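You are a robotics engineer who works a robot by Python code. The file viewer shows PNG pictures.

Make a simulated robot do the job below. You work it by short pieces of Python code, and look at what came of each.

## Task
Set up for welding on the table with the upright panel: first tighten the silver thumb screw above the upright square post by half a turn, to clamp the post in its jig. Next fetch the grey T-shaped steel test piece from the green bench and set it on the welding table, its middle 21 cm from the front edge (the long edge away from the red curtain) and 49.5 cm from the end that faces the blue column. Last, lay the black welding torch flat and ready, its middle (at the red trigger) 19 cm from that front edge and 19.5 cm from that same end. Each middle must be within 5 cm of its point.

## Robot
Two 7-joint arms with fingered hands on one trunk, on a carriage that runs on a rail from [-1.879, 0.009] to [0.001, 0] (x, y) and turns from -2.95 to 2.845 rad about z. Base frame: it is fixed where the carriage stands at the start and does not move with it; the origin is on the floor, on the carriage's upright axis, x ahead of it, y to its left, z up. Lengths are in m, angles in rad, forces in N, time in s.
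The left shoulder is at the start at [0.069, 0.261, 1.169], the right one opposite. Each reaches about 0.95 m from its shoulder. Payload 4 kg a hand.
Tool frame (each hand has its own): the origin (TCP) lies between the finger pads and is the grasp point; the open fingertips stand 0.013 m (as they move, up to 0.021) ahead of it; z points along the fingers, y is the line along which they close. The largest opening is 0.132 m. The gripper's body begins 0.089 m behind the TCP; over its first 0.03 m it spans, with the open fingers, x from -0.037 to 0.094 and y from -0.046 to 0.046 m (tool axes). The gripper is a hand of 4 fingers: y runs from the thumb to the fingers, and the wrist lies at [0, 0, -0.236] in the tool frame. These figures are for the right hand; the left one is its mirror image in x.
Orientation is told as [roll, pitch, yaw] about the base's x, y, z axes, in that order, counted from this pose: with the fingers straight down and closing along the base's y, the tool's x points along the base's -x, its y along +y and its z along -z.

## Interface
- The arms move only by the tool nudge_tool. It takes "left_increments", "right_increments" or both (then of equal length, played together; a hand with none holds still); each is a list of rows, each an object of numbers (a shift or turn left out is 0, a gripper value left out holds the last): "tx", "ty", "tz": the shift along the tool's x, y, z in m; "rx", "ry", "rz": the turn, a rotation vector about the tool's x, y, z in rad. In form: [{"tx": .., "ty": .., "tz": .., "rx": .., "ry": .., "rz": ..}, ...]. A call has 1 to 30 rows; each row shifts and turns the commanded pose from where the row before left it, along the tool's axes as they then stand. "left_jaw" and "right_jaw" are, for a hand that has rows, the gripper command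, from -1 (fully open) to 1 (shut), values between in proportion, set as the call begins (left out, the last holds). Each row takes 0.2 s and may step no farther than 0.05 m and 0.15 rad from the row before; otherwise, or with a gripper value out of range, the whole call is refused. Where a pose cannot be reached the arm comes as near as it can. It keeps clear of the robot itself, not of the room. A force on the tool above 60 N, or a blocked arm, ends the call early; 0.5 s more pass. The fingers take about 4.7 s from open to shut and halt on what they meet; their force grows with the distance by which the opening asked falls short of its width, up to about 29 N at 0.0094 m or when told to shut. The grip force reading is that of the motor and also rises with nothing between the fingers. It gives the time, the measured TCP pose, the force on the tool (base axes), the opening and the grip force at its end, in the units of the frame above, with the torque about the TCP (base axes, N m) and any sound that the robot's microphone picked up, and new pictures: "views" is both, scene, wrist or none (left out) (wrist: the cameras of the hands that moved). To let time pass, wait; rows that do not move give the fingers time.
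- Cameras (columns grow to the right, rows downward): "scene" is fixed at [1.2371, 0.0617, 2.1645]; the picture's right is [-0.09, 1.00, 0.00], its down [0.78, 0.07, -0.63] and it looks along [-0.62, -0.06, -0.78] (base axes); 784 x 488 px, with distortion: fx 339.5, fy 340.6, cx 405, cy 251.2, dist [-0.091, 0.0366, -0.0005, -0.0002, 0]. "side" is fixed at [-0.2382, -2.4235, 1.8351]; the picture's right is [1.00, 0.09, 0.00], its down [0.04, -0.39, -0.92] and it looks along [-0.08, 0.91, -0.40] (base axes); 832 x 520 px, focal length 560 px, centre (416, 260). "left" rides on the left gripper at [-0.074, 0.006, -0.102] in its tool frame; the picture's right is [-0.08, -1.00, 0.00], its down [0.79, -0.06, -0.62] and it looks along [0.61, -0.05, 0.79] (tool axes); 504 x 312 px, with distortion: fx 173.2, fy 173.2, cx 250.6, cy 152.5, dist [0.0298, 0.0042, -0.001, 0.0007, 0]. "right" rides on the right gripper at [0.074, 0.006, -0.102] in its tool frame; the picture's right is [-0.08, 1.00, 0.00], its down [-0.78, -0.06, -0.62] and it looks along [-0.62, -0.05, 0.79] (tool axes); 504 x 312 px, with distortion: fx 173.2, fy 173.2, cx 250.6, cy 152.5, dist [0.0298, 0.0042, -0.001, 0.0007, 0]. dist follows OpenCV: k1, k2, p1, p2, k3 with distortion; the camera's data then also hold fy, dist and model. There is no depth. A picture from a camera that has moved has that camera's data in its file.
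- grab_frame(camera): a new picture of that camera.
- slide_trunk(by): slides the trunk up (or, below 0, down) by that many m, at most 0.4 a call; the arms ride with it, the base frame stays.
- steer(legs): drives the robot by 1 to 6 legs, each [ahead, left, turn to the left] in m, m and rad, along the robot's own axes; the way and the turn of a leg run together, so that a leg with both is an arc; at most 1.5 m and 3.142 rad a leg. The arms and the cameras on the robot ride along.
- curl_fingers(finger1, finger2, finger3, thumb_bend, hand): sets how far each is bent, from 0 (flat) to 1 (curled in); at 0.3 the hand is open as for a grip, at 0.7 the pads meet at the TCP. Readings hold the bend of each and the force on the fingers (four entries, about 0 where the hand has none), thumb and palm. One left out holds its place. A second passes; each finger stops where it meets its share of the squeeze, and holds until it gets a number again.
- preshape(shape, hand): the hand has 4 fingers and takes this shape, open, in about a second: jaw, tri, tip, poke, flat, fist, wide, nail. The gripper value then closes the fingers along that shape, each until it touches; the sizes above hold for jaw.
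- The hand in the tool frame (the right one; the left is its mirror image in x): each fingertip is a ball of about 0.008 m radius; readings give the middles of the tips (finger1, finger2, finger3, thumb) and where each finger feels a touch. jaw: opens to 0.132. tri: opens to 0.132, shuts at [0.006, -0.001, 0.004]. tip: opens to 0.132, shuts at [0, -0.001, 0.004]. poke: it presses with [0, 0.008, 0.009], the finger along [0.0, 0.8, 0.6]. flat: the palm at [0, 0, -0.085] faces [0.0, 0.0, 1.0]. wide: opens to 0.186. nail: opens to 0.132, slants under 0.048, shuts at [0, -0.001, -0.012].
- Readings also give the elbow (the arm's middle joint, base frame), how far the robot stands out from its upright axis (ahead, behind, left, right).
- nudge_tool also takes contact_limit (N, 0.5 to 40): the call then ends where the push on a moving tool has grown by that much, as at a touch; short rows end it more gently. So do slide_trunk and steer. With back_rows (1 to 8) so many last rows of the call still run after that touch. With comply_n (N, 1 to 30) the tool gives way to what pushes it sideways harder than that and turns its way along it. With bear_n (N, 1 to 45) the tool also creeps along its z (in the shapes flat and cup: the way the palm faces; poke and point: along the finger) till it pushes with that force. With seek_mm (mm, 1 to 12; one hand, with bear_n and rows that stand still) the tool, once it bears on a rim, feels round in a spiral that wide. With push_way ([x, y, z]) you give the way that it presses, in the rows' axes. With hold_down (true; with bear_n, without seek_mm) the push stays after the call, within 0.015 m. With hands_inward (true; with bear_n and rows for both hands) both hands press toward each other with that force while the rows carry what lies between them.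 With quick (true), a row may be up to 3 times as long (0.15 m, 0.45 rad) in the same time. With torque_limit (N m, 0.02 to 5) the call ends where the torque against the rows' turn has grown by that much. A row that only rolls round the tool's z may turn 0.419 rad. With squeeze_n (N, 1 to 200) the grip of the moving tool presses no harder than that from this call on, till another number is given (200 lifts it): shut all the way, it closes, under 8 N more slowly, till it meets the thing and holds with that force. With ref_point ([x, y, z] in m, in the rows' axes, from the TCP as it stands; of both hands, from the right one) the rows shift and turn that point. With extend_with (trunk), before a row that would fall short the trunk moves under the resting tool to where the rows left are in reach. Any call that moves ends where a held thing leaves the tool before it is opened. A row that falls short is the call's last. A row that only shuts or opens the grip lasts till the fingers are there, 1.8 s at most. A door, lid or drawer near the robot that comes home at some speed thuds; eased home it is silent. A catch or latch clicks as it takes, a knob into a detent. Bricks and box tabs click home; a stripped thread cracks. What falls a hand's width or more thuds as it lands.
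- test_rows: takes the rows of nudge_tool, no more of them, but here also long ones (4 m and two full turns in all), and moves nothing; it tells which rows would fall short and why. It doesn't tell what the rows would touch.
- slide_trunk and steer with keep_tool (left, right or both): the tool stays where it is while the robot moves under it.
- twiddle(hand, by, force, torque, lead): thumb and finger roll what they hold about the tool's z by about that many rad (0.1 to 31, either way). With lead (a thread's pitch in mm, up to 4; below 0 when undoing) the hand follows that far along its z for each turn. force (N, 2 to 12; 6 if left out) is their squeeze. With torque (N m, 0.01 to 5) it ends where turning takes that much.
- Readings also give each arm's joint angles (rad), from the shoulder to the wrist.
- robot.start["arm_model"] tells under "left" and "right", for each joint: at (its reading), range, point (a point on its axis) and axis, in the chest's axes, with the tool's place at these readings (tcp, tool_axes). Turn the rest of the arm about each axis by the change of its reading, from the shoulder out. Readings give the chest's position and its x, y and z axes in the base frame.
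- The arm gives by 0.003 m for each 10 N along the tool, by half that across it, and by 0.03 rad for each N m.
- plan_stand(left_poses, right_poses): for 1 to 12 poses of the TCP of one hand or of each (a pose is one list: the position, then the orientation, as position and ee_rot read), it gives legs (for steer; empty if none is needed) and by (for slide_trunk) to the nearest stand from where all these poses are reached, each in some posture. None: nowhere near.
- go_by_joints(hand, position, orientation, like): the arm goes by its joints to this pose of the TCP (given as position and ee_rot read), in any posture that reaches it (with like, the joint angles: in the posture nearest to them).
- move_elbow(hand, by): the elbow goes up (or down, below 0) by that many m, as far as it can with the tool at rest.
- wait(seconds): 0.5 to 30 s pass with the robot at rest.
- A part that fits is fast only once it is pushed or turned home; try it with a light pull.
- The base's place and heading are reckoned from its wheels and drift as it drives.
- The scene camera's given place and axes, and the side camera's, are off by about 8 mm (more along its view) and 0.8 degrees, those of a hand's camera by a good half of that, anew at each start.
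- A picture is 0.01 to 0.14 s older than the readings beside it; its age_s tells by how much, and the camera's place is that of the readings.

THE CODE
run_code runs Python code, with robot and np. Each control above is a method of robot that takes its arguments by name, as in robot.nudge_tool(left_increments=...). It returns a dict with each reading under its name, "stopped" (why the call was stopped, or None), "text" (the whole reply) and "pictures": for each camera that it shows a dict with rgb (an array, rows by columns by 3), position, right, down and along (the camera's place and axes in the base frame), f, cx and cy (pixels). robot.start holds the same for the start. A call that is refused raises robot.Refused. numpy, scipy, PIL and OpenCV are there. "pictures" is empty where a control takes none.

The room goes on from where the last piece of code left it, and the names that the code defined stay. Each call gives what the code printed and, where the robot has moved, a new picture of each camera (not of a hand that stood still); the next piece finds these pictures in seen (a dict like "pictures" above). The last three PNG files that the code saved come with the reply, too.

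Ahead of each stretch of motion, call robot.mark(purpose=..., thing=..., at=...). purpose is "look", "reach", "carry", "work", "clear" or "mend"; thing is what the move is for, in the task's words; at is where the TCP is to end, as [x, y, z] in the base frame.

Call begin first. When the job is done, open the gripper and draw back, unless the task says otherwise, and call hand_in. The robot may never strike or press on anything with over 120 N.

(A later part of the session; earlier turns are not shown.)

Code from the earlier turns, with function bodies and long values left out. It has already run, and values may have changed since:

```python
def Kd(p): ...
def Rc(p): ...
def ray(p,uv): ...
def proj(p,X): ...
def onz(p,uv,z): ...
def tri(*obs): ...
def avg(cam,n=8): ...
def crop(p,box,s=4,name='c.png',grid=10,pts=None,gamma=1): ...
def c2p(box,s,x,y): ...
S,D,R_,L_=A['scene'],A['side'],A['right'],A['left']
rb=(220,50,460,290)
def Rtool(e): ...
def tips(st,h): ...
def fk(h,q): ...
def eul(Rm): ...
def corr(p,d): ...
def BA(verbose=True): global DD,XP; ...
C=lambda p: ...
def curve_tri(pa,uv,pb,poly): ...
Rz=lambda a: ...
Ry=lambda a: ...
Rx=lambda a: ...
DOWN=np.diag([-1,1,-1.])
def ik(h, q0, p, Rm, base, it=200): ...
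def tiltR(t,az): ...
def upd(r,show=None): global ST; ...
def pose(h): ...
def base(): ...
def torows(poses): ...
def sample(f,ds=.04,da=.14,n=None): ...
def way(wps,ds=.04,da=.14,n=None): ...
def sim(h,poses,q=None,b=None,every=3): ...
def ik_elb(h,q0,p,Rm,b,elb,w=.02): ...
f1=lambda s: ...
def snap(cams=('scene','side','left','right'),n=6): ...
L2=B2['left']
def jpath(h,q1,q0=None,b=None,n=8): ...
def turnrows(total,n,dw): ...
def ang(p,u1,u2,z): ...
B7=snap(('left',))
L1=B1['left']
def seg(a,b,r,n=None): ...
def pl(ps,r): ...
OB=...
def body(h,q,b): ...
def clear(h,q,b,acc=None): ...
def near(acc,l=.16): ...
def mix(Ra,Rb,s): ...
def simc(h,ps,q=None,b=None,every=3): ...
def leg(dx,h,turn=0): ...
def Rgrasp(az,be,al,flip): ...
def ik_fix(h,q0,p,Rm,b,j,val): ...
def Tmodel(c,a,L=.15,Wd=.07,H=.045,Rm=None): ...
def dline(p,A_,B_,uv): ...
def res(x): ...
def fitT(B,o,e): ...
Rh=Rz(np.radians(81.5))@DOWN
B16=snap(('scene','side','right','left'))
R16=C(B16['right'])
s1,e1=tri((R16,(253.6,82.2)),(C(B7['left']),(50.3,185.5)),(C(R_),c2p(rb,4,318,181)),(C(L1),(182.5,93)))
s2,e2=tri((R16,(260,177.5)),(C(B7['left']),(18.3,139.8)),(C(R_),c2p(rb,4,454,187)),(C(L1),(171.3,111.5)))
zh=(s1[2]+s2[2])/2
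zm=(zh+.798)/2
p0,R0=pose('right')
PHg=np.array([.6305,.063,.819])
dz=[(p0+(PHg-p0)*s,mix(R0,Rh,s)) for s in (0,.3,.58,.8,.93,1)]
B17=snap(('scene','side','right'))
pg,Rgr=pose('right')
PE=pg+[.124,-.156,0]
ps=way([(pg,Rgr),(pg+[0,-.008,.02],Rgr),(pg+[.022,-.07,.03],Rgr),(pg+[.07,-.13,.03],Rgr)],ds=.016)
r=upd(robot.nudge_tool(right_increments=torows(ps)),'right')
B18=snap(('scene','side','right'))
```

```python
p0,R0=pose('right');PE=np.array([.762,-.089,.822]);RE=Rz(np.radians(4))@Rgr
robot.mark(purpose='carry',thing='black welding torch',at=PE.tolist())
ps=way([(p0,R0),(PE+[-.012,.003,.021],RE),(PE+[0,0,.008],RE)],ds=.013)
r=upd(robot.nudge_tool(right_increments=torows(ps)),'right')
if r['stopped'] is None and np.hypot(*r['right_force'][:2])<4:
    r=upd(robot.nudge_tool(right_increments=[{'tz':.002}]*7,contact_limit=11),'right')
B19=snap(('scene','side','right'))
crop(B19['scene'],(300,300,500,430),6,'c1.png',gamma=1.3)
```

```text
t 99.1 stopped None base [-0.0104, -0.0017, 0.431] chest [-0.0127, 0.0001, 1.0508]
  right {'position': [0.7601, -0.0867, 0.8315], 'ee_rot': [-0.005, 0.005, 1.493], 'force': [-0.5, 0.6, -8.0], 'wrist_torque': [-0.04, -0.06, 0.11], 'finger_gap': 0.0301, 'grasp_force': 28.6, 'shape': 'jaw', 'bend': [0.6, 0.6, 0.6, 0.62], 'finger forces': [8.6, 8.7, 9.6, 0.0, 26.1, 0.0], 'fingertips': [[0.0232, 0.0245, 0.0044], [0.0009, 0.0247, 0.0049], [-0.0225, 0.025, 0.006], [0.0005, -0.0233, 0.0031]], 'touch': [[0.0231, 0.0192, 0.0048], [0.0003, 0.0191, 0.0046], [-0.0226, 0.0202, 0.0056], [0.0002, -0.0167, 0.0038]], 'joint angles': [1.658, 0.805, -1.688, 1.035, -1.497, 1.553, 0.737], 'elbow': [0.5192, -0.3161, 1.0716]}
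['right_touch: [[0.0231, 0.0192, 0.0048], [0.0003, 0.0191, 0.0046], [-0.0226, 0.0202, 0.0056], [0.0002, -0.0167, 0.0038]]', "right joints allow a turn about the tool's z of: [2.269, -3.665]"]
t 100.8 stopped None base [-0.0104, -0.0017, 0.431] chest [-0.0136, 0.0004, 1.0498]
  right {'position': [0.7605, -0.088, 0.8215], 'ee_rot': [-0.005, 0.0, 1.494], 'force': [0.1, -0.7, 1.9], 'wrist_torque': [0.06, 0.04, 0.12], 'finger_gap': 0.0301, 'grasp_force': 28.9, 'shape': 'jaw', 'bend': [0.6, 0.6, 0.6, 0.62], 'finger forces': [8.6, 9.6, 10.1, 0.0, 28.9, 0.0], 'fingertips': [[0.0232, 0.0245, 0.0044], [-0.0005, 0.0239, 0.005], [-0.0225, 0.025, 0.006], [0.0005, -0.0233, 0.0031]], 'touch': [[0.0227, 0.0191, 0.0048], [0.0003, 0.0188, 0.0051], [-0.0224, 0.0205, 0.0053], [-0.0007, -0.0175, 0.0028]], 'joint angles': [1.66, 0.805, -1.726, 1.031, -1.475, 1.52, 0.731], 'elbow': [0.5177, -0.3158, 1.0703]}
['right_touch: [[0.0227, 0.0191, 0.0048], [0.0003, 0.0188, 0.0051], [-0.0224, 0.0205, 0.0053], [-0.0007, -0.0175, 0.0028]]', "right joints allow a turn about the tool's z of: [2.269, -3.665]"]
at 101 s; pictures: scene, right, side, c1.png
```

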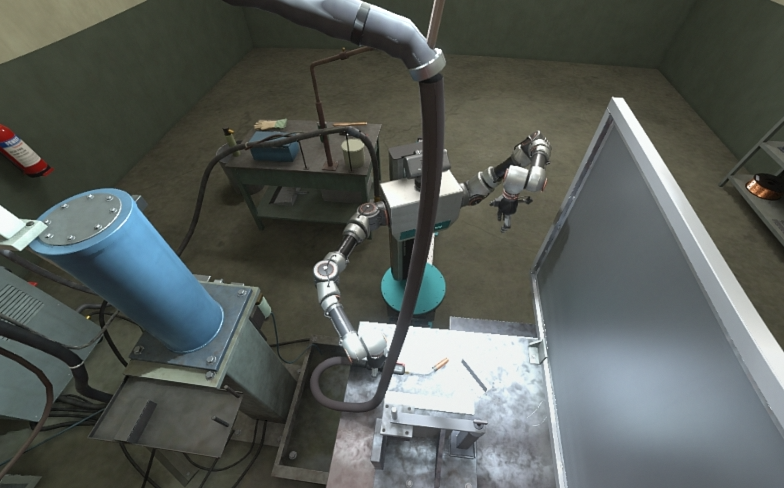

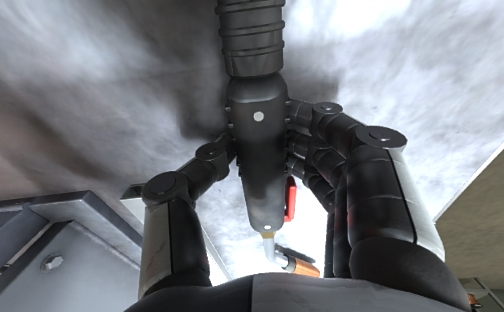

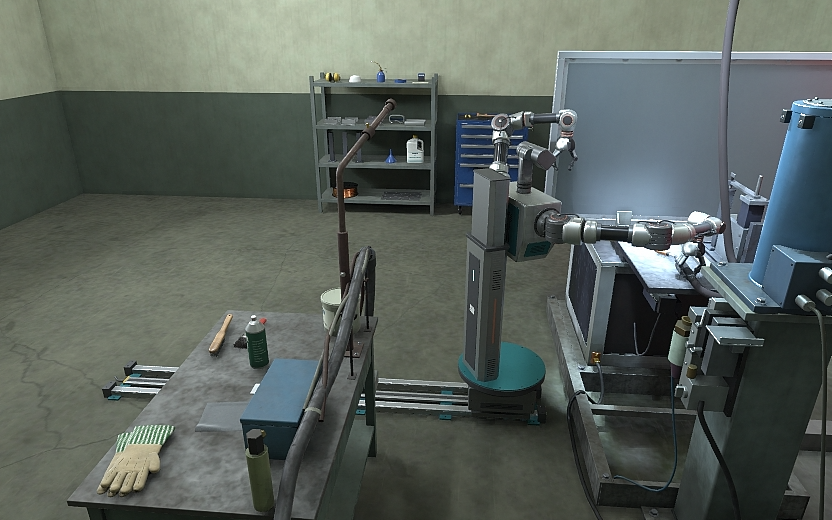

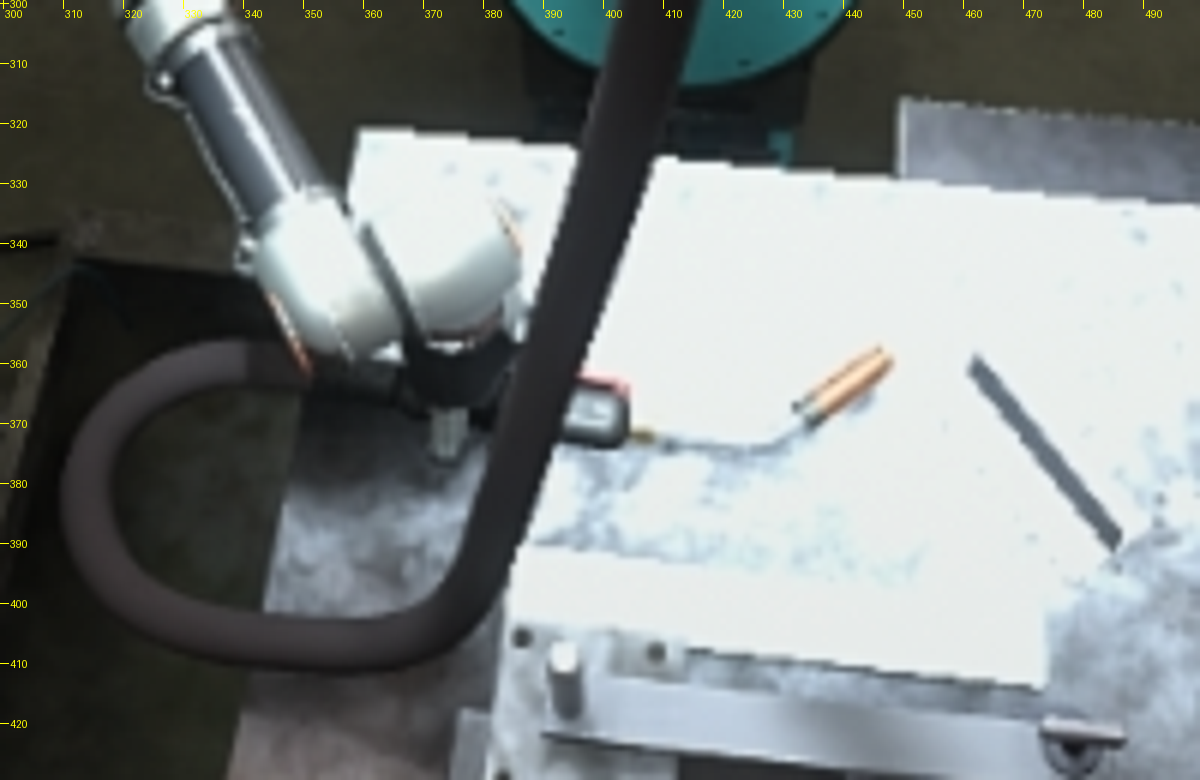

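```python
robot.mark(purpose='clear',thing='black welding torch',at=[.58,-.17,1.0])
r=upd(robot.nudge_tool(right_increments=[{}],right_jaw=0.0),'right')
B20=snap(('scene','side','right'))
crop(B20['scene'],(300,300,500,430),6,'c1.png',gamma=1.3)
hp=[curve_tri(C(S),uv,C(D),[(733,0),(726,60),(723,130),(724,200),(730,255)]) for uv in [(432,170),(422,250),(401,330),(388,370)]];print(hp)
OB['hose']=pl([(.773,.056,1.95)]+[h[1] for h in hp]+[(.9,-.1,.85)],.018)
p0,R0=pose('right')
ps=way([(p0,R0),(p0+[-.002,0,.045],R0),(np.array([.58,-.17,1.0]),R0)],ds=.03)
q=simc('right',ps)
print(robot.test_rows(right_increments=torows(ps))['text'])
```

```text
t 103.7 stopped None base [-0.0104, -0.0017, 0.431] chest [-0.0134, 0.0005, 1.0496]
  right {'position': [0.7594, -0.0886, 0.8224], 'ee_rot': [-0.005, 0.002, 1.497], 'force': [-1.4, -0.1, 0.2], 'mean force': [-0.7, 0.57, -1.15], 'wrist_torque': [0.01, 0.01, 0.02], 'finger_gap': 0.0664, 'grasp_force': 0.1, 'shape': 'jaw', 'bend': [0.5, 0.5, 0.48, 0.51], 'finger forces': [0.0, 0.1, 1.6, 0.0, 0.1, 0.0], 'fingertips': [[0.023, 0.0417, 0.0043], [-0.0006, 0.0409, 0.0042], [-0.0231, 0.044, 0.0045], [-0.0002, -0.0419, 0.0032]], 'touch': [None, None, [-0.0252, 0.037, 0.0046], None], 'joint angles': [1.662, 0.808, -1.726, 1.038, -1.477, 1.524, 0.733], 'elbow': [0.5183, -0.3153, 1.0702]}
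['left_mean force: [-0.01, -0.17, 0.07]', 'right_mean force: [-0.7, 0.57, -1.15]', 'right_touch: [-, -, [-0.0252, 0.037, 0.0046], -]', "right joints allow a turn about the tool's z of: [2.269, -3.665]"]
[(np.float64(0.1), array([0.788 , 0.0672, 1.8206])), (np.float64(0.2645751311064591), array([0.8054, 0.0592, 1.6354])), (np.float64(0.2645751311064591), array([0.8426, 0.0191, 1.3453])), (np.float64(0.17320508075688776), array([ 0.8765, -0.0197,  1.1256]))]
0 [ 0.759 -0.089  0.822] [ 1.66  0.81 -1.73  1.04 -1.48  1.52  0.73] 0.0 elb [ 0.52 -0.32  1.07]
3 [ 0.744 -0.094  0.909] [ 1.8   0.83 -1.7   1.09 -1.46  1.67  0.76] 0.0 elb [ 0.51 -0.33  1.11]
6 [ 0.683 -0.122  0.966] [ 1.93  0.97 -1.7   1.34 -1.42  1.78  0.88] 0.0 elb [ 0.48 -0.38  1.13]
9 [ 0.607 -0.157  0.995] [ 2.06  1.13 -1.72  1.62 -1.35  1.85  1.01] 0.0 elb [ 0.45 -0.43  1.13]
10 [ 0.58 -0.17  1.  ] [ 2.11  1.19 -1.73  1.71 -1.33  1.87  1.05] 0.0 elb [ 0.43 -0.45  1.13]
{'hose': (0.052, 'right fore'), 'table': (0.031, 'right fing'), 'jig': (0.136, 'right fore')}
every row is in reach
right fingertips at the last pose, as now bent (base frame): [[0.539, -0.188, 0.991], [0.541, -0.165, 0.991], [0.541, -0.142, 0.989], [0.624, -0.171, 0.991]]
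at 104 s; pictures: scene, right, side, c1.png
```

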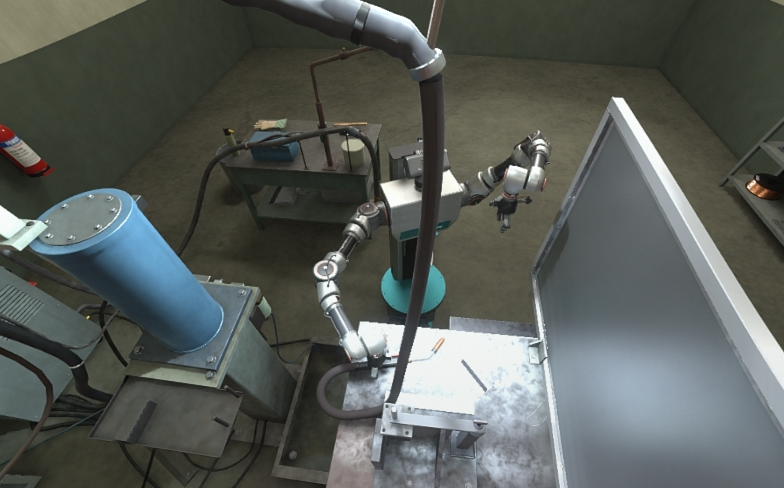

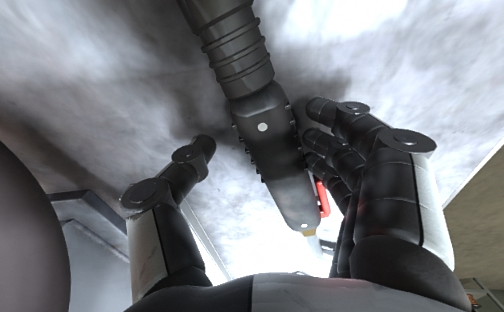

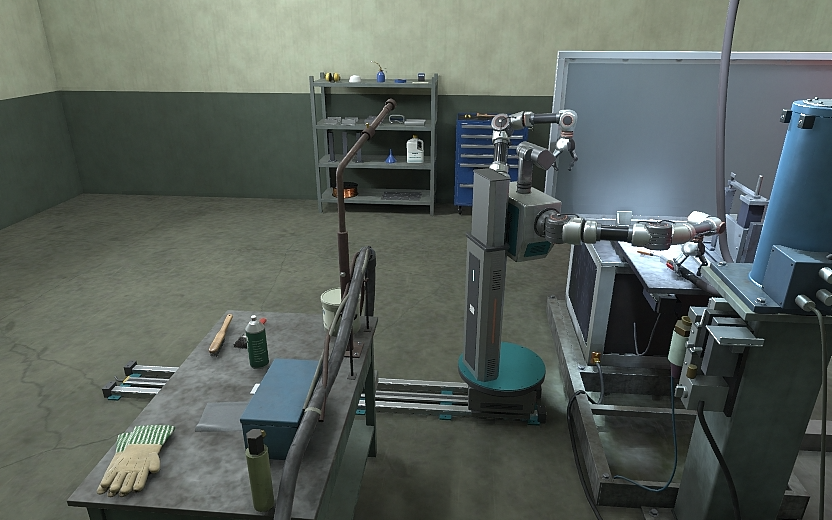

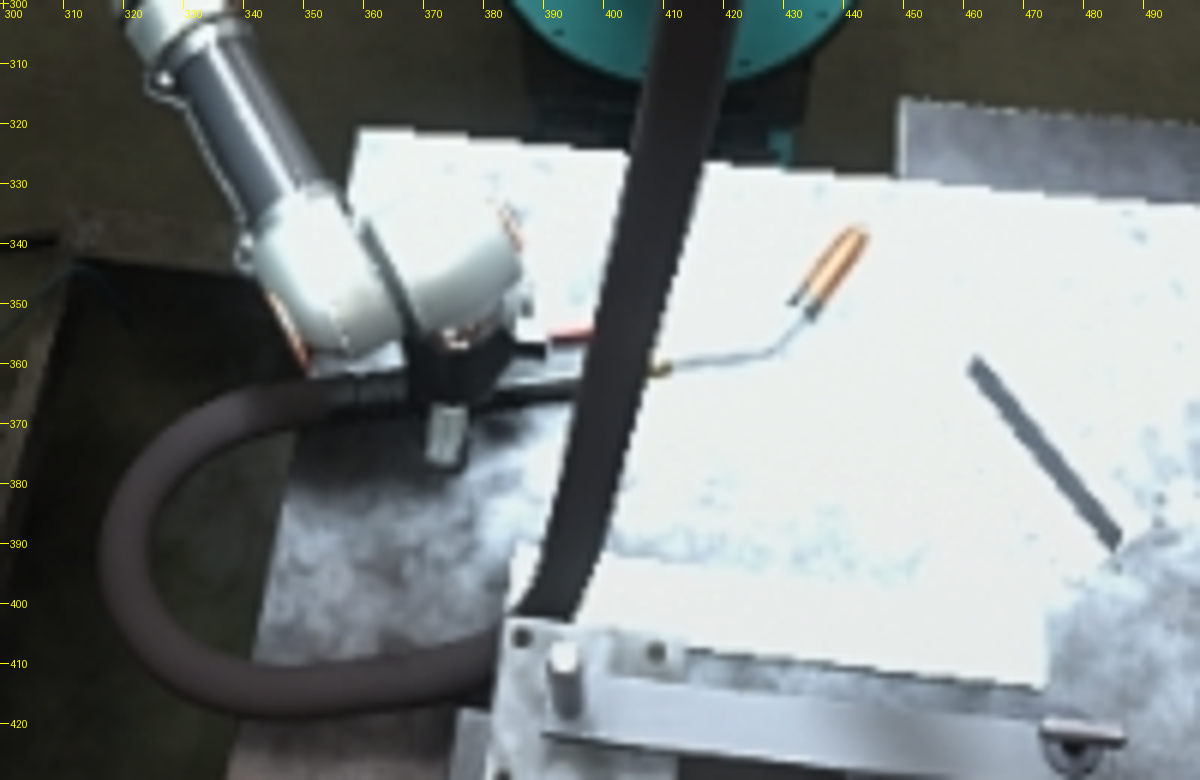

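```python
B21=snap(('scene','side','right','left'))
crop(B21['right'],(150,0,400,280),4,'c1.png',gamma=.8)
crop(B21['side'],(620,220,760,320),8,'c2.png')
crop(B21['left'],(300,100,470,260),6,'c3.png')
print([onz(C(S),uv,.817) for uv in [(391.5,355.5),(409.5,361),(442.5,337.5),(355,364.5)]])
print(ang(C(B21['right']),(262.5,127),(304.5,225),.833))
```

```text
[array([ 0.7095, -0.0391,  0.817 ]), array([0.7254, 0.0367, 0.817 ]), array([0.6096, 0.167 , 0.817 ]), array([ 0.7625, -0.1816,  0.817 ])]
(array([ 0.7557, -0.1097,  0.833 ]), array([0.7273, 0.0051, 0.833 ]), np.float64(103.86544781415961))
at 104 s; pictures: c1.png, c2.png, c3.png
```

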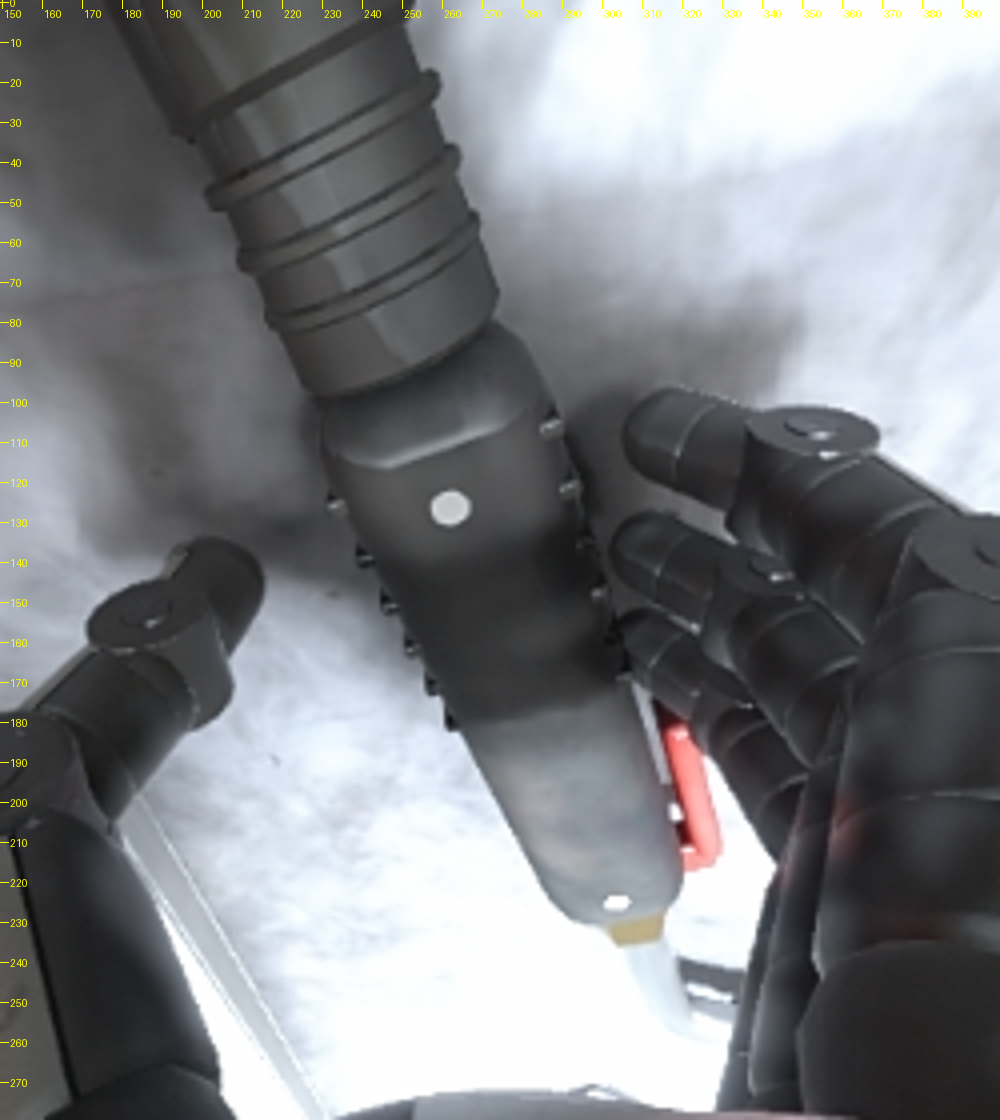

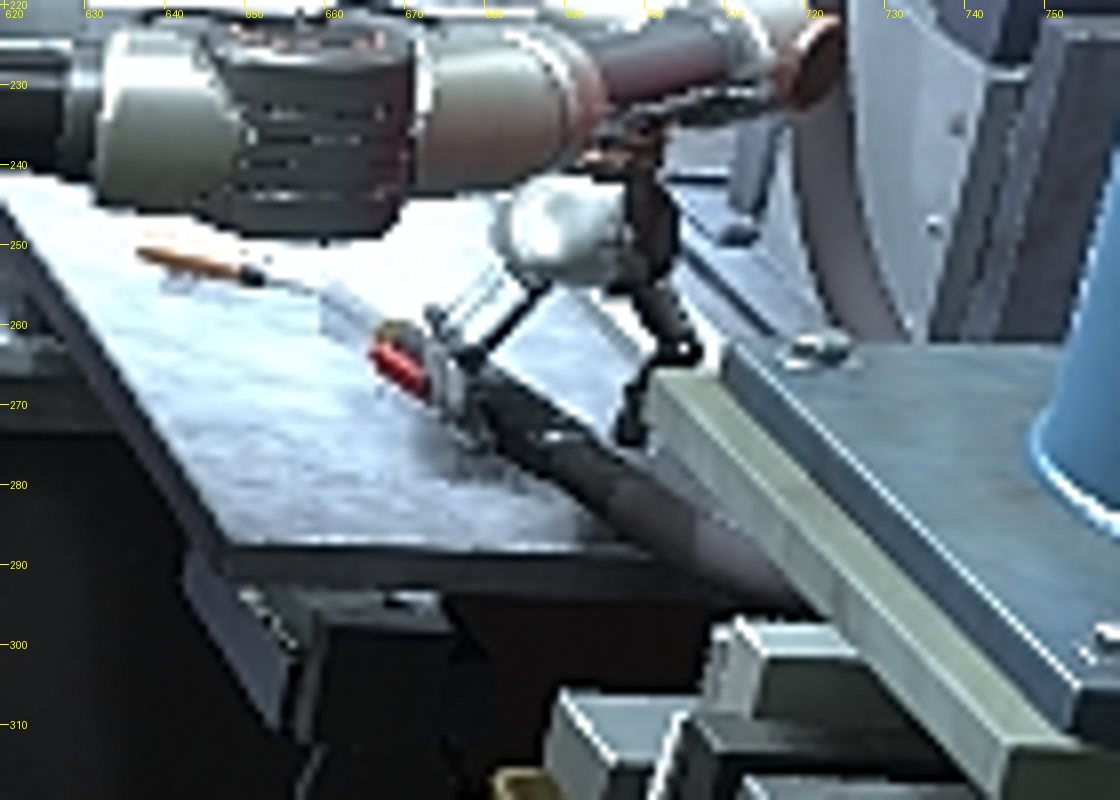

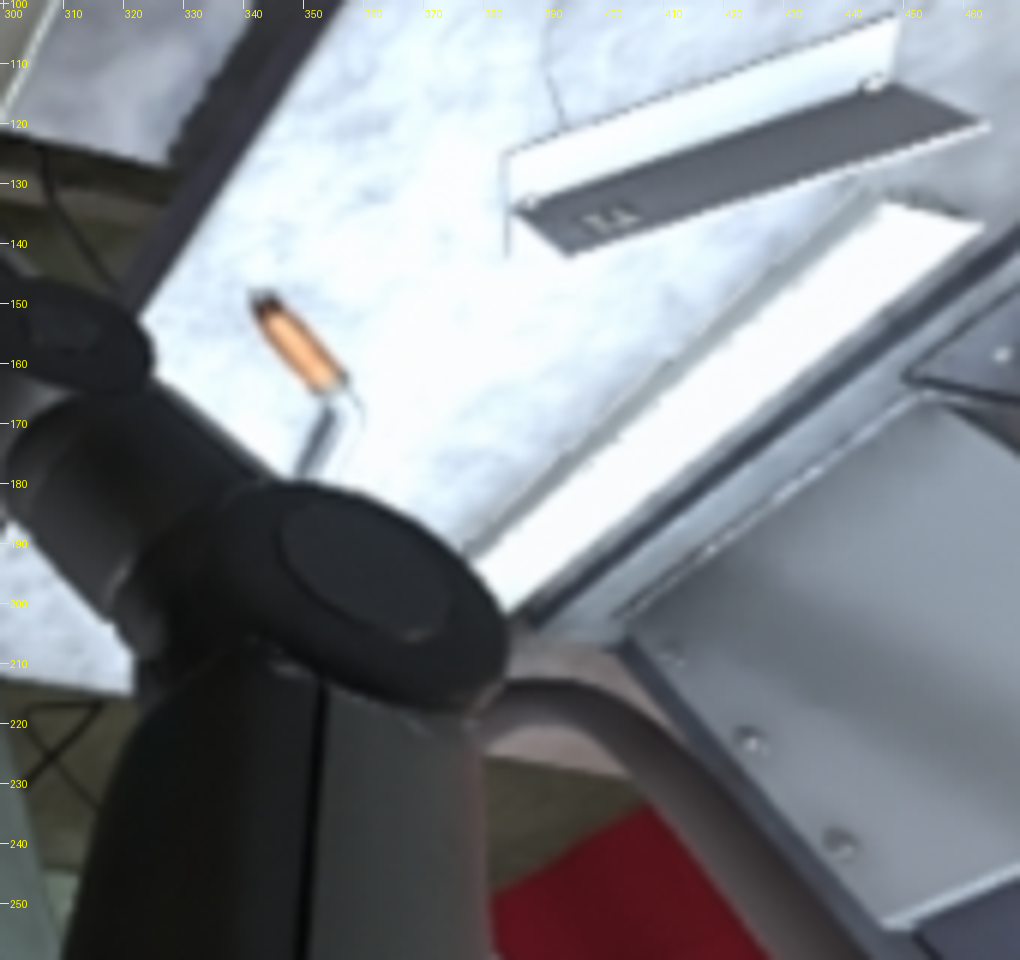

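```python
crop(B21['scene'],(305,340,425,440),10,'c1.png',gamma=.8)
polyS=[(320,391),(323,402),(331,411),(345,414.5),(360,413),(375,410),(385,406.5),(392,400),(397,388),(400,370),(406,340),(414,305)]
for uv in [(380,221),(386,217.5),(393,216.5),(400,220),(410,230),(422,242),(436,256)]: print(uv,curve_tri(C(B21['left']),uv,C(S),polyS))
print('start shape')
polyD=[(650,267),(654,273),(661,278),(670,281.5),(680,283),(689,281),(695,277),(697,270),(696,255),(696,235),(698,205)]
polyL=[(191,80),(196,70),(198,57),(195,43),(186,32),(173,27),(160,30),(151,39),(145,50),(138,62),(128,73),(115,85)]
for uv in [(378,331),(362,338),(355.5,352),(363,368),(380,377),(400,382),(412,377),(419,365)]: print(uv,curve_tri(C(S),uv,C(D),polyD),curve_tri(C(S),uv,C(L1),polyL))
Lc=C(B21['left'])
print('nozzle',tri((C(S),(442.5,337.5)),(C(D),(637,251)),(Lc,(343,149.5))))
print('bar top far front',tri((C(S),(474,399.5)),(C(D),(680.5,241.5)),(Lc,(446.5,133))))
print('plate foot',onz(Lc,(403,206),.815),'base plate corner',onz(Lc,(387,204),.815),'plate top',tri((Lc,(446,253)),(C(L2),(92.5,63.5))))
```

```text
(380, 221) (np.float64(0.0), array([ 0.9492, -0.1292,  0.8359]))
(386, 217.5) (np.float64(0.0), array([ 0.9394, -0.0883,  0.8452]))
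(393, 216.5) (np.float64(0.0), array([ 0.931 , -0.0541,  0.8624]))
(400, 220) (np.float64(0.0), array([ 0.9305, -0.0389,  0.8859]))
(410, 230) (np.float64(0.0), array([ 0.9404, -0.0383,  0.9231]))
(422, 242) (np.float64(0.0), array([ 0.9514, -0.0382,  0.9631]))
(436, 256) (np.float64(0.0), array([ 0.9624, -0.0378,  1.0044]))
start shape
(378, 331) (np.float64(0.0), array([ 0.6084, -0.1096,  0.8206])) (np.float64(0.0), array([ 0.6102, -0.1092,  0.8245]))
(362, 338) (np.float64(0.0), array([ 0.645 , -0.1732,  0.8157])) (np.float64(0.0), array([ 0.6431, -0.1743,  0.8107]))
(355.5, 352) (np.float64(0.0), array([ 0.7106, -0.189 ,  0.8182])) (np.float64(0.0), array([ 0.7082, -0.1901,  0.8124]))
(363, 368) (np.float64(1.1489125293076057), array([ 0.7722, -0.1447,  0.8221])) (np.float64(0.0), array([ 0.7329, -0.1657,  0.6982]))
(380, 377) (np.float64(0.0), array([ 0.7925, -0.0767,  0.7869])) (np.float64(0.0), array([ 0.7013, -0.1064,  0.501 ]))
(400, 382) (np.float64(0.0), array([0.7866, 0.0033, 0.7287])) (np.float64(0.0), array([0.8189, 0.008 , 0.8331]))
(412, 377) (np.float64(0.0), array([0.7536, 0.0513, 0.7078])) (np.float64(0.0), array([0.8229, 0.0535, 0.9183]))
(419, 365) (np.float64(0.0), array([0.7028, 0.0772, 0.7208])) (np.float64(1.3601470508735443), array([0.6452, 0.0746, 0.5541]))
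nozzle (array([0.6092, 0.1675, 0.811 ]), [array([-0. ,  0.5]), array([-0.7, -0. ]), array([0.3, 0.5])])
bar top far front (array([0.8545, 0.2939, 0.8179]), [array([-0.6, -0.1]), array([-0.5,  0.3]), array([ 2.1, -0.1])])
plate foot [ 0.9968 -0.0353  0.815 ] base plate corner [ 0.9276 -0.0399  0.815 ] plate top (array([ 0.986 , -0.0193,  0.9987]), [array([ 0.3, -0.2]), array([-0.7, -0.1])])
at 104 s; pictures: c1.png
```

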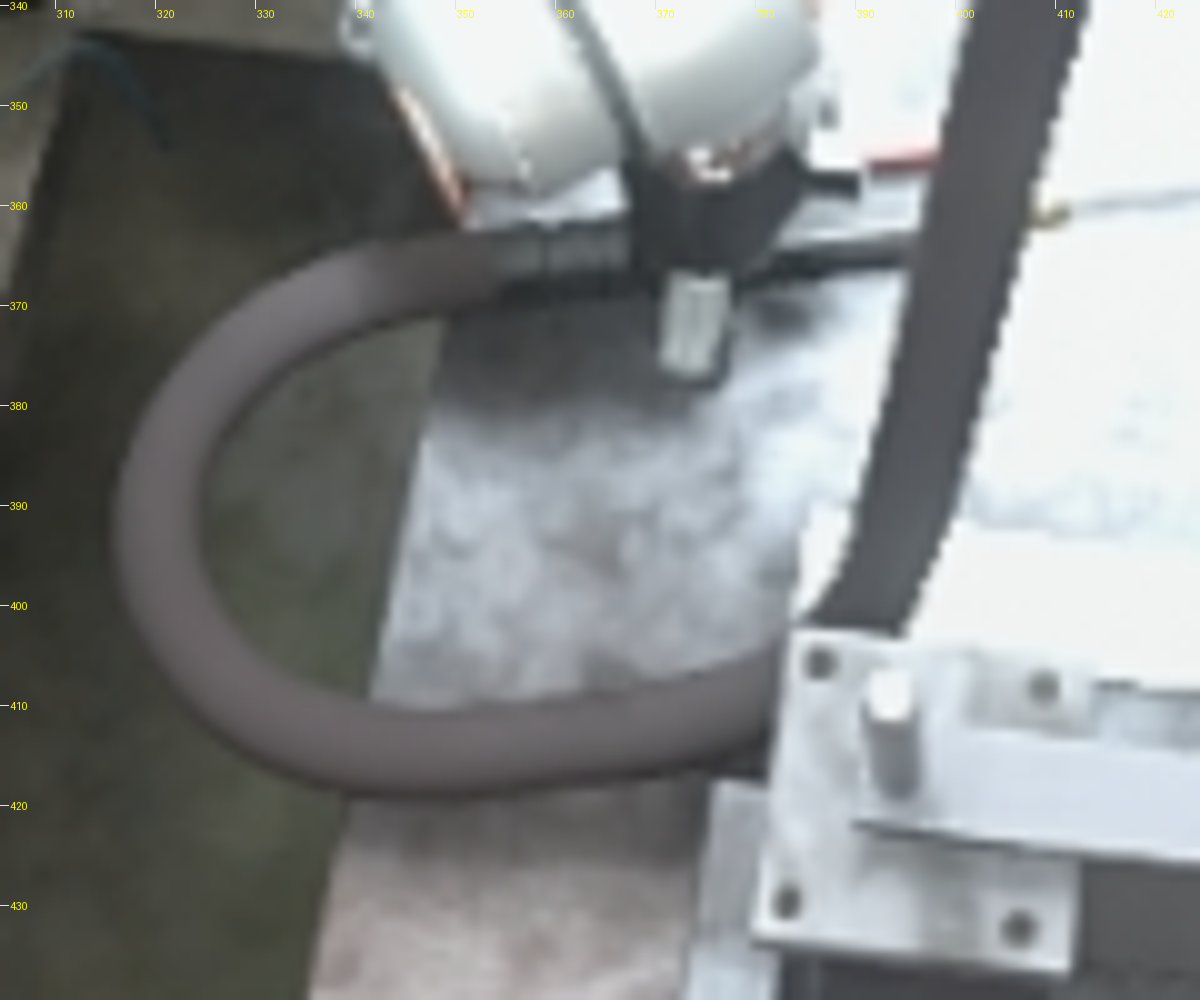

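```python
r=robot.grab_frame(camera='right');print(r['text'])
def ft(n=25):
    F=[]
    for i in range(n):
        r=robot.grab_frame(camera='right')
        if 'right_force' not in r: return None
        F.append(np.r_[r['right_force'],r['right_wrist_torque'],r['right_finger forces']])
    return np.mean(F,0),np.std(F,0)
print(ft())
```

```text
taken
None
at 104 s; pictures: none, as the robot has not moved
```

```python
robot.mark(purpose='mend',thing='black welding torch',at=[.785,-.078,.822])
r=upd(robot.wait(seconds=1.0),'right')
B22=snap(('scene','right'))
crop(B22['right'],(150,0,400,280),4,'c1.png',gamma=.8,pts=[(262.5,127),(304.5,225)])
```

```text
t 105.2 stopped None base [-0.0104, -0.0017, 0.431] chest [-0.0134, 0.0005, 1.0496]
  right {'position': [0.7592, -0.0886, 0.8224], 'ee_rot': [-0.005, 0.002, 1.497], 'force': [-4.4, 0.4, 0.5], 'mean force': [-2.78, 0.45, -0.35], 'wrist_torque': [0.01, 0.02, 0.07], 'finger_gap': 0.0655, 'grasp_force': 0.0, 'shape': 'jaw', 'bend': [0.5, 0.5, 0.5, 0.51], 'finger forces': [0.0, 0.1, 2.7, 0.0, 0.0, 0.0], 'fingertips': [[0.023, 0.0417, 0.0043], [-0.0006, 0.0409, 0.0042], [-0.0225, 0.041, 0.0048], [-0.0002, -0.0419, 0.0032]], 'touch': [None, None, [-0.0254, 0.0354, 0.005], None], 'joint angles': [1.662, 0.808, -1.726, 1.038, -1.477, 1.524, 0.733], 'elbow': [0.5183, -0.3153, 1.0702]}
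['left_mean force: [0.03, -0.02, -0.05]', 'right_mean force: [-2.78, 0.45, -0.35]', 'right_touch: [-, -, [-0.0254, 0.0354, 0.005], -]']
at 105 s; pictures: scene, side, c1.png
```

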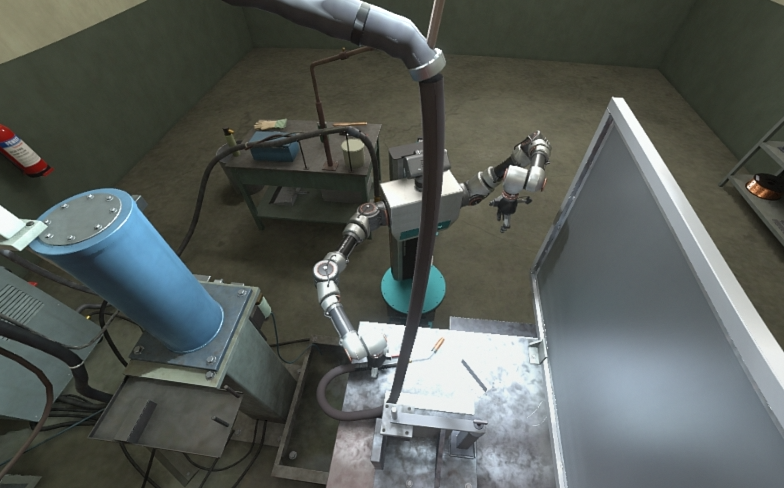

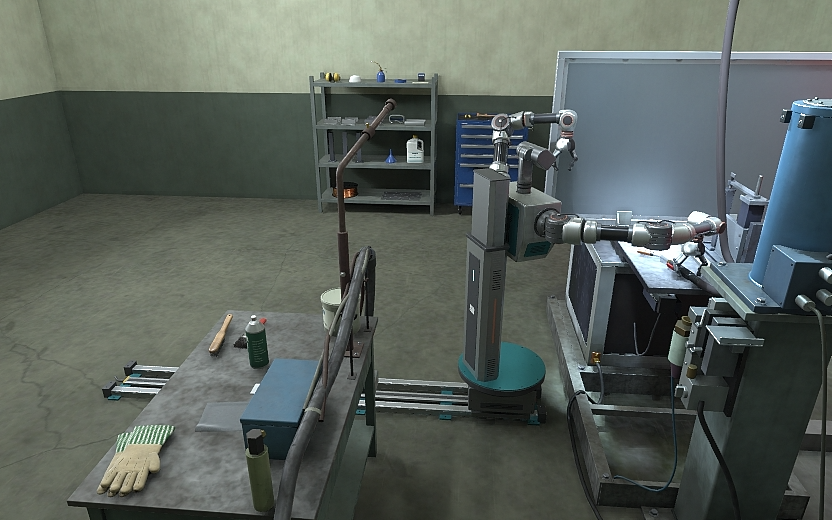

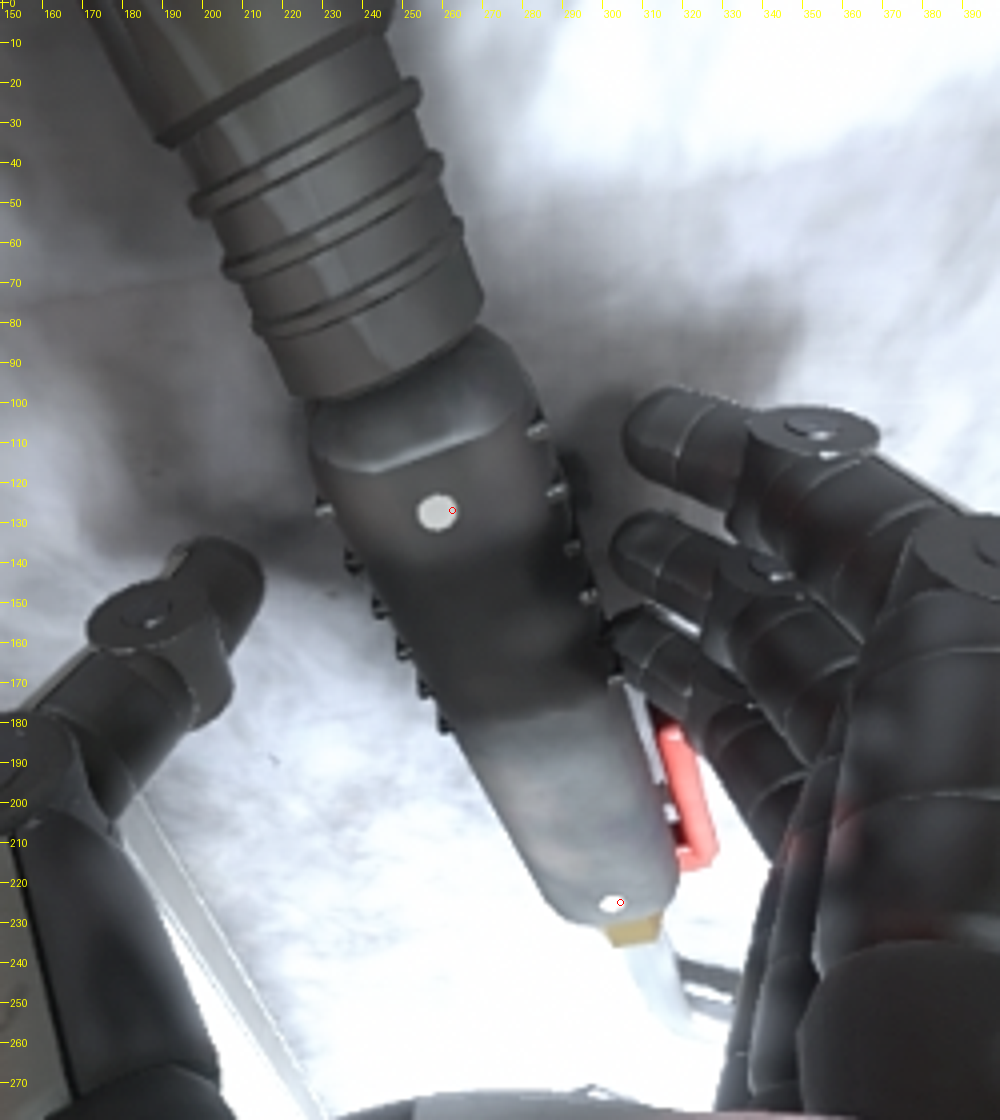

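```python
p0,R0=pose('right');R1=Rz(np.radians(104.2))@DOWN;P1=np.array([.7635,-.0775,.8215])
robot.mark(purpose='mend',thing='black welding torch',at=P1.tolist())
r=upd(robot.nudge_tool(right_increments=torows(way([(p0,R0),(P1,R1)],n=4))),'right')
if r['stopped'] is None:
    r=upd(robot.nudge_tool(right_increments=[{}],right_jaw=1),'right')
B23=snap(('scene','right'))
crop(B23['right'],(150,40,370,260),5,'c1.png',gamma=.7)
```

```text
t 107.2 stopped None base [-0.0104, -0.0017, 0.431] chest [-0.0133, 0.0004, 1.0496]
  right {'position': [0.7664, -0.0776, 0.8158], 'ee_rot': [0.008, -0.001, 1.808], 'force': [-0.9, -0.1, -0.8], 'wrist_torque': [0.02, 0.02, 0.01], 'finger_gap': 0.0653, 'grasp_force': 0.0, 'shape': 'jaw', 'bend': [0.5, 0.5, 0.5, 0.51], 'finger forces': [0.1, 0.1, 0.4, 0.1, 0.0, 0.0], 'fingertips': [[0.023, 0.0417, 0.0043], [-0.0006, 0.0409, 0.0042], [-0.0227, 0.04, 0.0054], [-0.0002, -0.0419, 0.0032]], 'touch': [None, None, [-0.0224, 0.0335, 0.0045], None], 'joint angles': [1.639, 0.764, -1.712, 0.976, -1.473, 1.527, 0.4], 'elbow': [0.5196, -0.2972, 1.0646]}
['right_touch: [-, -, [-0.0224, 0.0335, 0.0045], -]', "right joints allow a turn about the tool's z of: [2.618, -3.316]"]
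t 110.1 stopped None base [-0.0104, -0.0017, 0.431] chest [-0.013, -0.0015, 1.0492]
  right {'position': [0.7656, -0.0772, 0.8145], 'ee_rot': [0.008, -0.001, 1.808], 'force': [0.1, 0.5, 0.3], 'mean force': [-0.06, 0.07, 0.15], 'wrist_torque': [-0.02, 0.02, -0.01], 'finger_gap': 0.0324, 'grasp_force': 28.6, 'shape': 'jaw', 'bend': [0.52, 0.52, 0.51, 0.69], 'finger forces': [8.3, 8.6, 8.5, 0.0, 26.0, 0.0], 'fingertips': [[0.0221, 0.0373, 0.005], [0.0003, 0.0377, 0.0049], [-0.023, 0.0399, 0.0054], [0.0009, -0.0083, 0.0022]], 'touch': [[0.023, 0.032, 0.0047], [-0.0005, 0.0327, 0.0052], [-0.0233, 0.0332, 0.0057], [0.0, -0.0034, 0.0033]], 'joint angles': [1.639, 0.764, -1.714, 0.974, -1.473, 1.527, 0.4], 'elbow': [0.5196, -0.2972, 1.0646]}
['left_mean force: [0.18, 0.11, -0.06]', 'right_mean force: [-0.06, 0.07, 0.15]', 'right_touch: [[0.023, 0.032, 0.0047], [-0.0005, 0.0327, 0.0052], [-0.0233, 0.0332, 0.0057], [0.0, -0.0034, 0.0033]]', "right joints allow a turn about the tool's z of: [2.618, -3.316]"]
at 110 s; pictures: scene, right, side, c1.png
```

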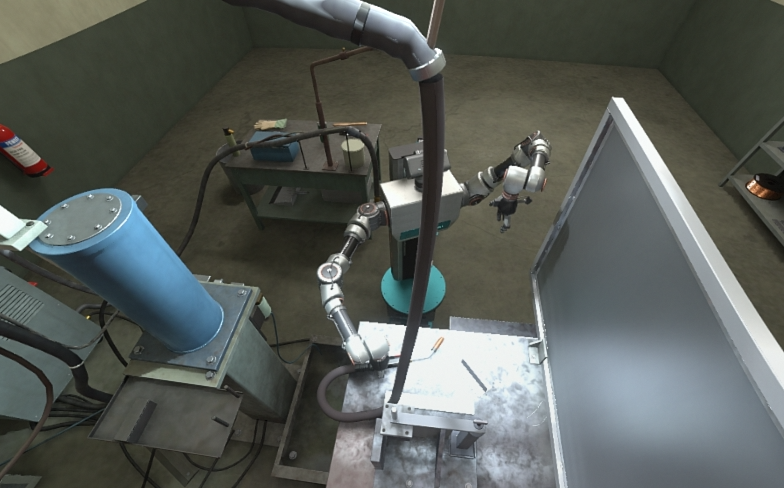

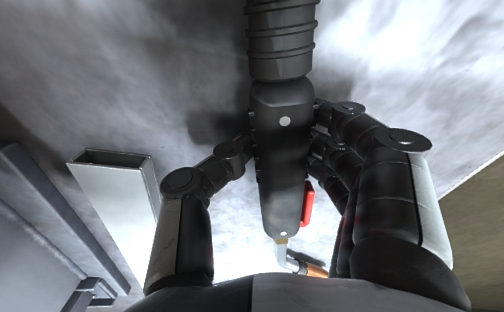

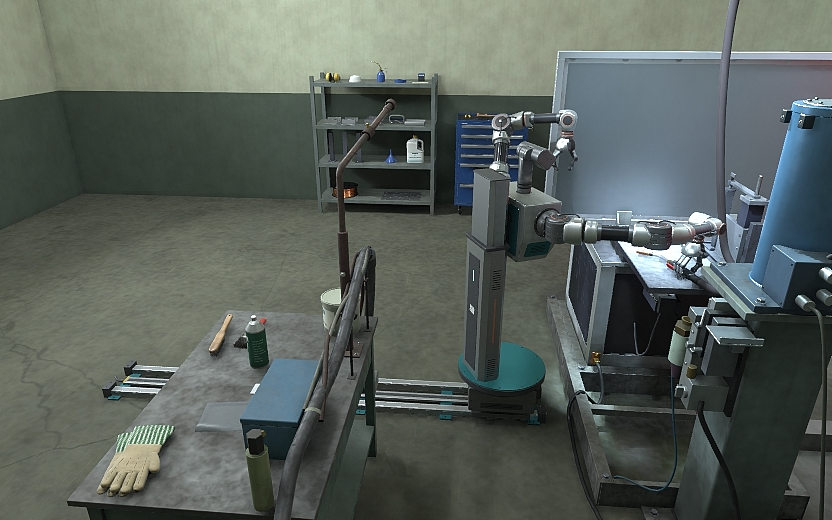

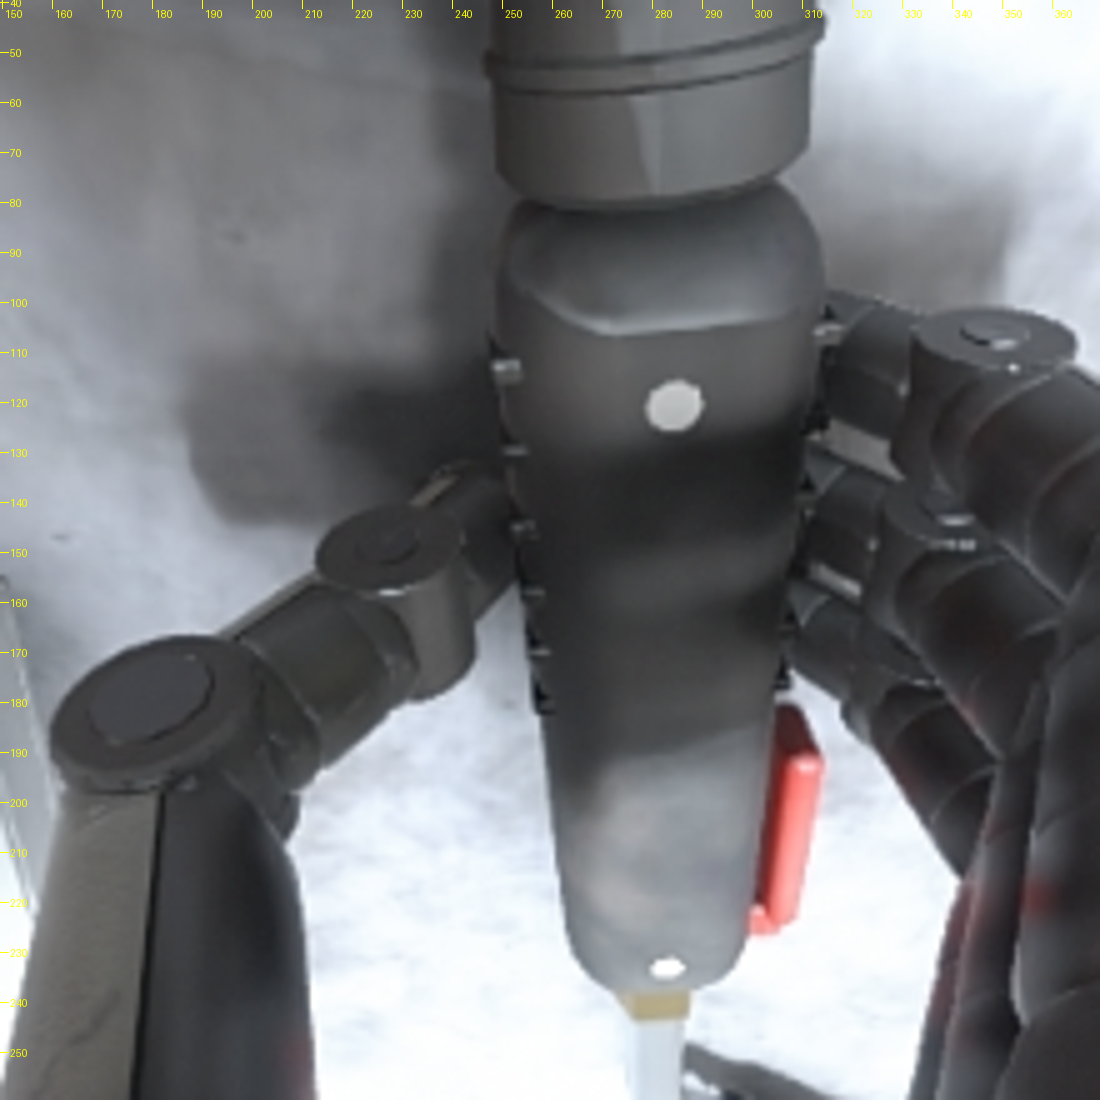

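```python
p0,R0=pose('right');Gc=p0+R0@[0,.0148,0];RE=Rz(np.radians(8))@R0
GE=np.array([.789,-.074,p0[2]]);PE=GE-RE@[0,.0148,0];print(Gc,PE)
robot.mark(purpose='mend',thing='black welding torch',at=PE.tolist())
ps=way([(p0,R0),(p0+[.004,0,.009],R0),(PE+[0,0,.008],RE)],ds=.007,da=.03)
r=upd(robot.nudge_tool(right_increments=torows(ps)+[{},{},{}]),'right')
B24=snap(('scene','left'))
crop(B24['scene'],(300,310,500,440),6,'c1.png',gamma=1.1)
crop(B24['left'],(330,160,470,290),7,'c2.png')
```

```text
[ 0.7512 -0.0807  0.8146] [ 0.8028 -0.0686  0.8144]
t 112.2 stopped None base [-0.0104, -0.0017, 0.431] chest [-0.0119, -0.0007, 1.0492]
  right {'position': [0.8029, -0.0666, 0.8224], 'ee_rot': [0.008, 0.003, 1.95], 'force': [-1.0, -1.7, -8.2], 'mean force': [-1.11, -0.48, -7.62], 'wrist_torque': [0.05, -0.09, -0.14], 'finger_gap': 0.0322, 'grasp_force': 29.4, 'shape': 'jaw', 'bend': [0.52, 0.52, 0.52, 0.69], 'finger forces': [8.9, 8.9, 8.1, 0.0, 24.2, 0.0], 'fingertips': [[0.0221, 0.0373, 0.005], [0.0003, 0.0377, 0.0049], [-0.0235, 0.0382, 0.005], [-0.0002, -0.0097, 0.0023]], 'touch': [[0.0225, 0.0319, 0.0049], [-0.0002, 0.0338, 0.0054], [-0.0236, 0.0333, 0.0055], [0.0005, -0.0028, 0.0024]], 'joint angles': [1.634, 0.646, -1.703, 0.724, -1.47, 1.55, 0.131], 'elbow': [0.5303, -0.255, 1.0658]}
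['left_mean force: [0.11, 0.16, -0.09]', 'right_mean force: [-1.11, -0.48, -7.62]', 'right_touch: [[0.0225, 0.0319, 0.0049], [-0.0002, 0.0338, 0.0054], [-0.0236, 0.0333, 0.0055], [0.0005, -0.0028, 0.0024]]', "right joints allow a turn about the tool's z of: [2.793, -3.142]"]
at 112 s; pictures: scene, right, side, c1.png, c2.png
```

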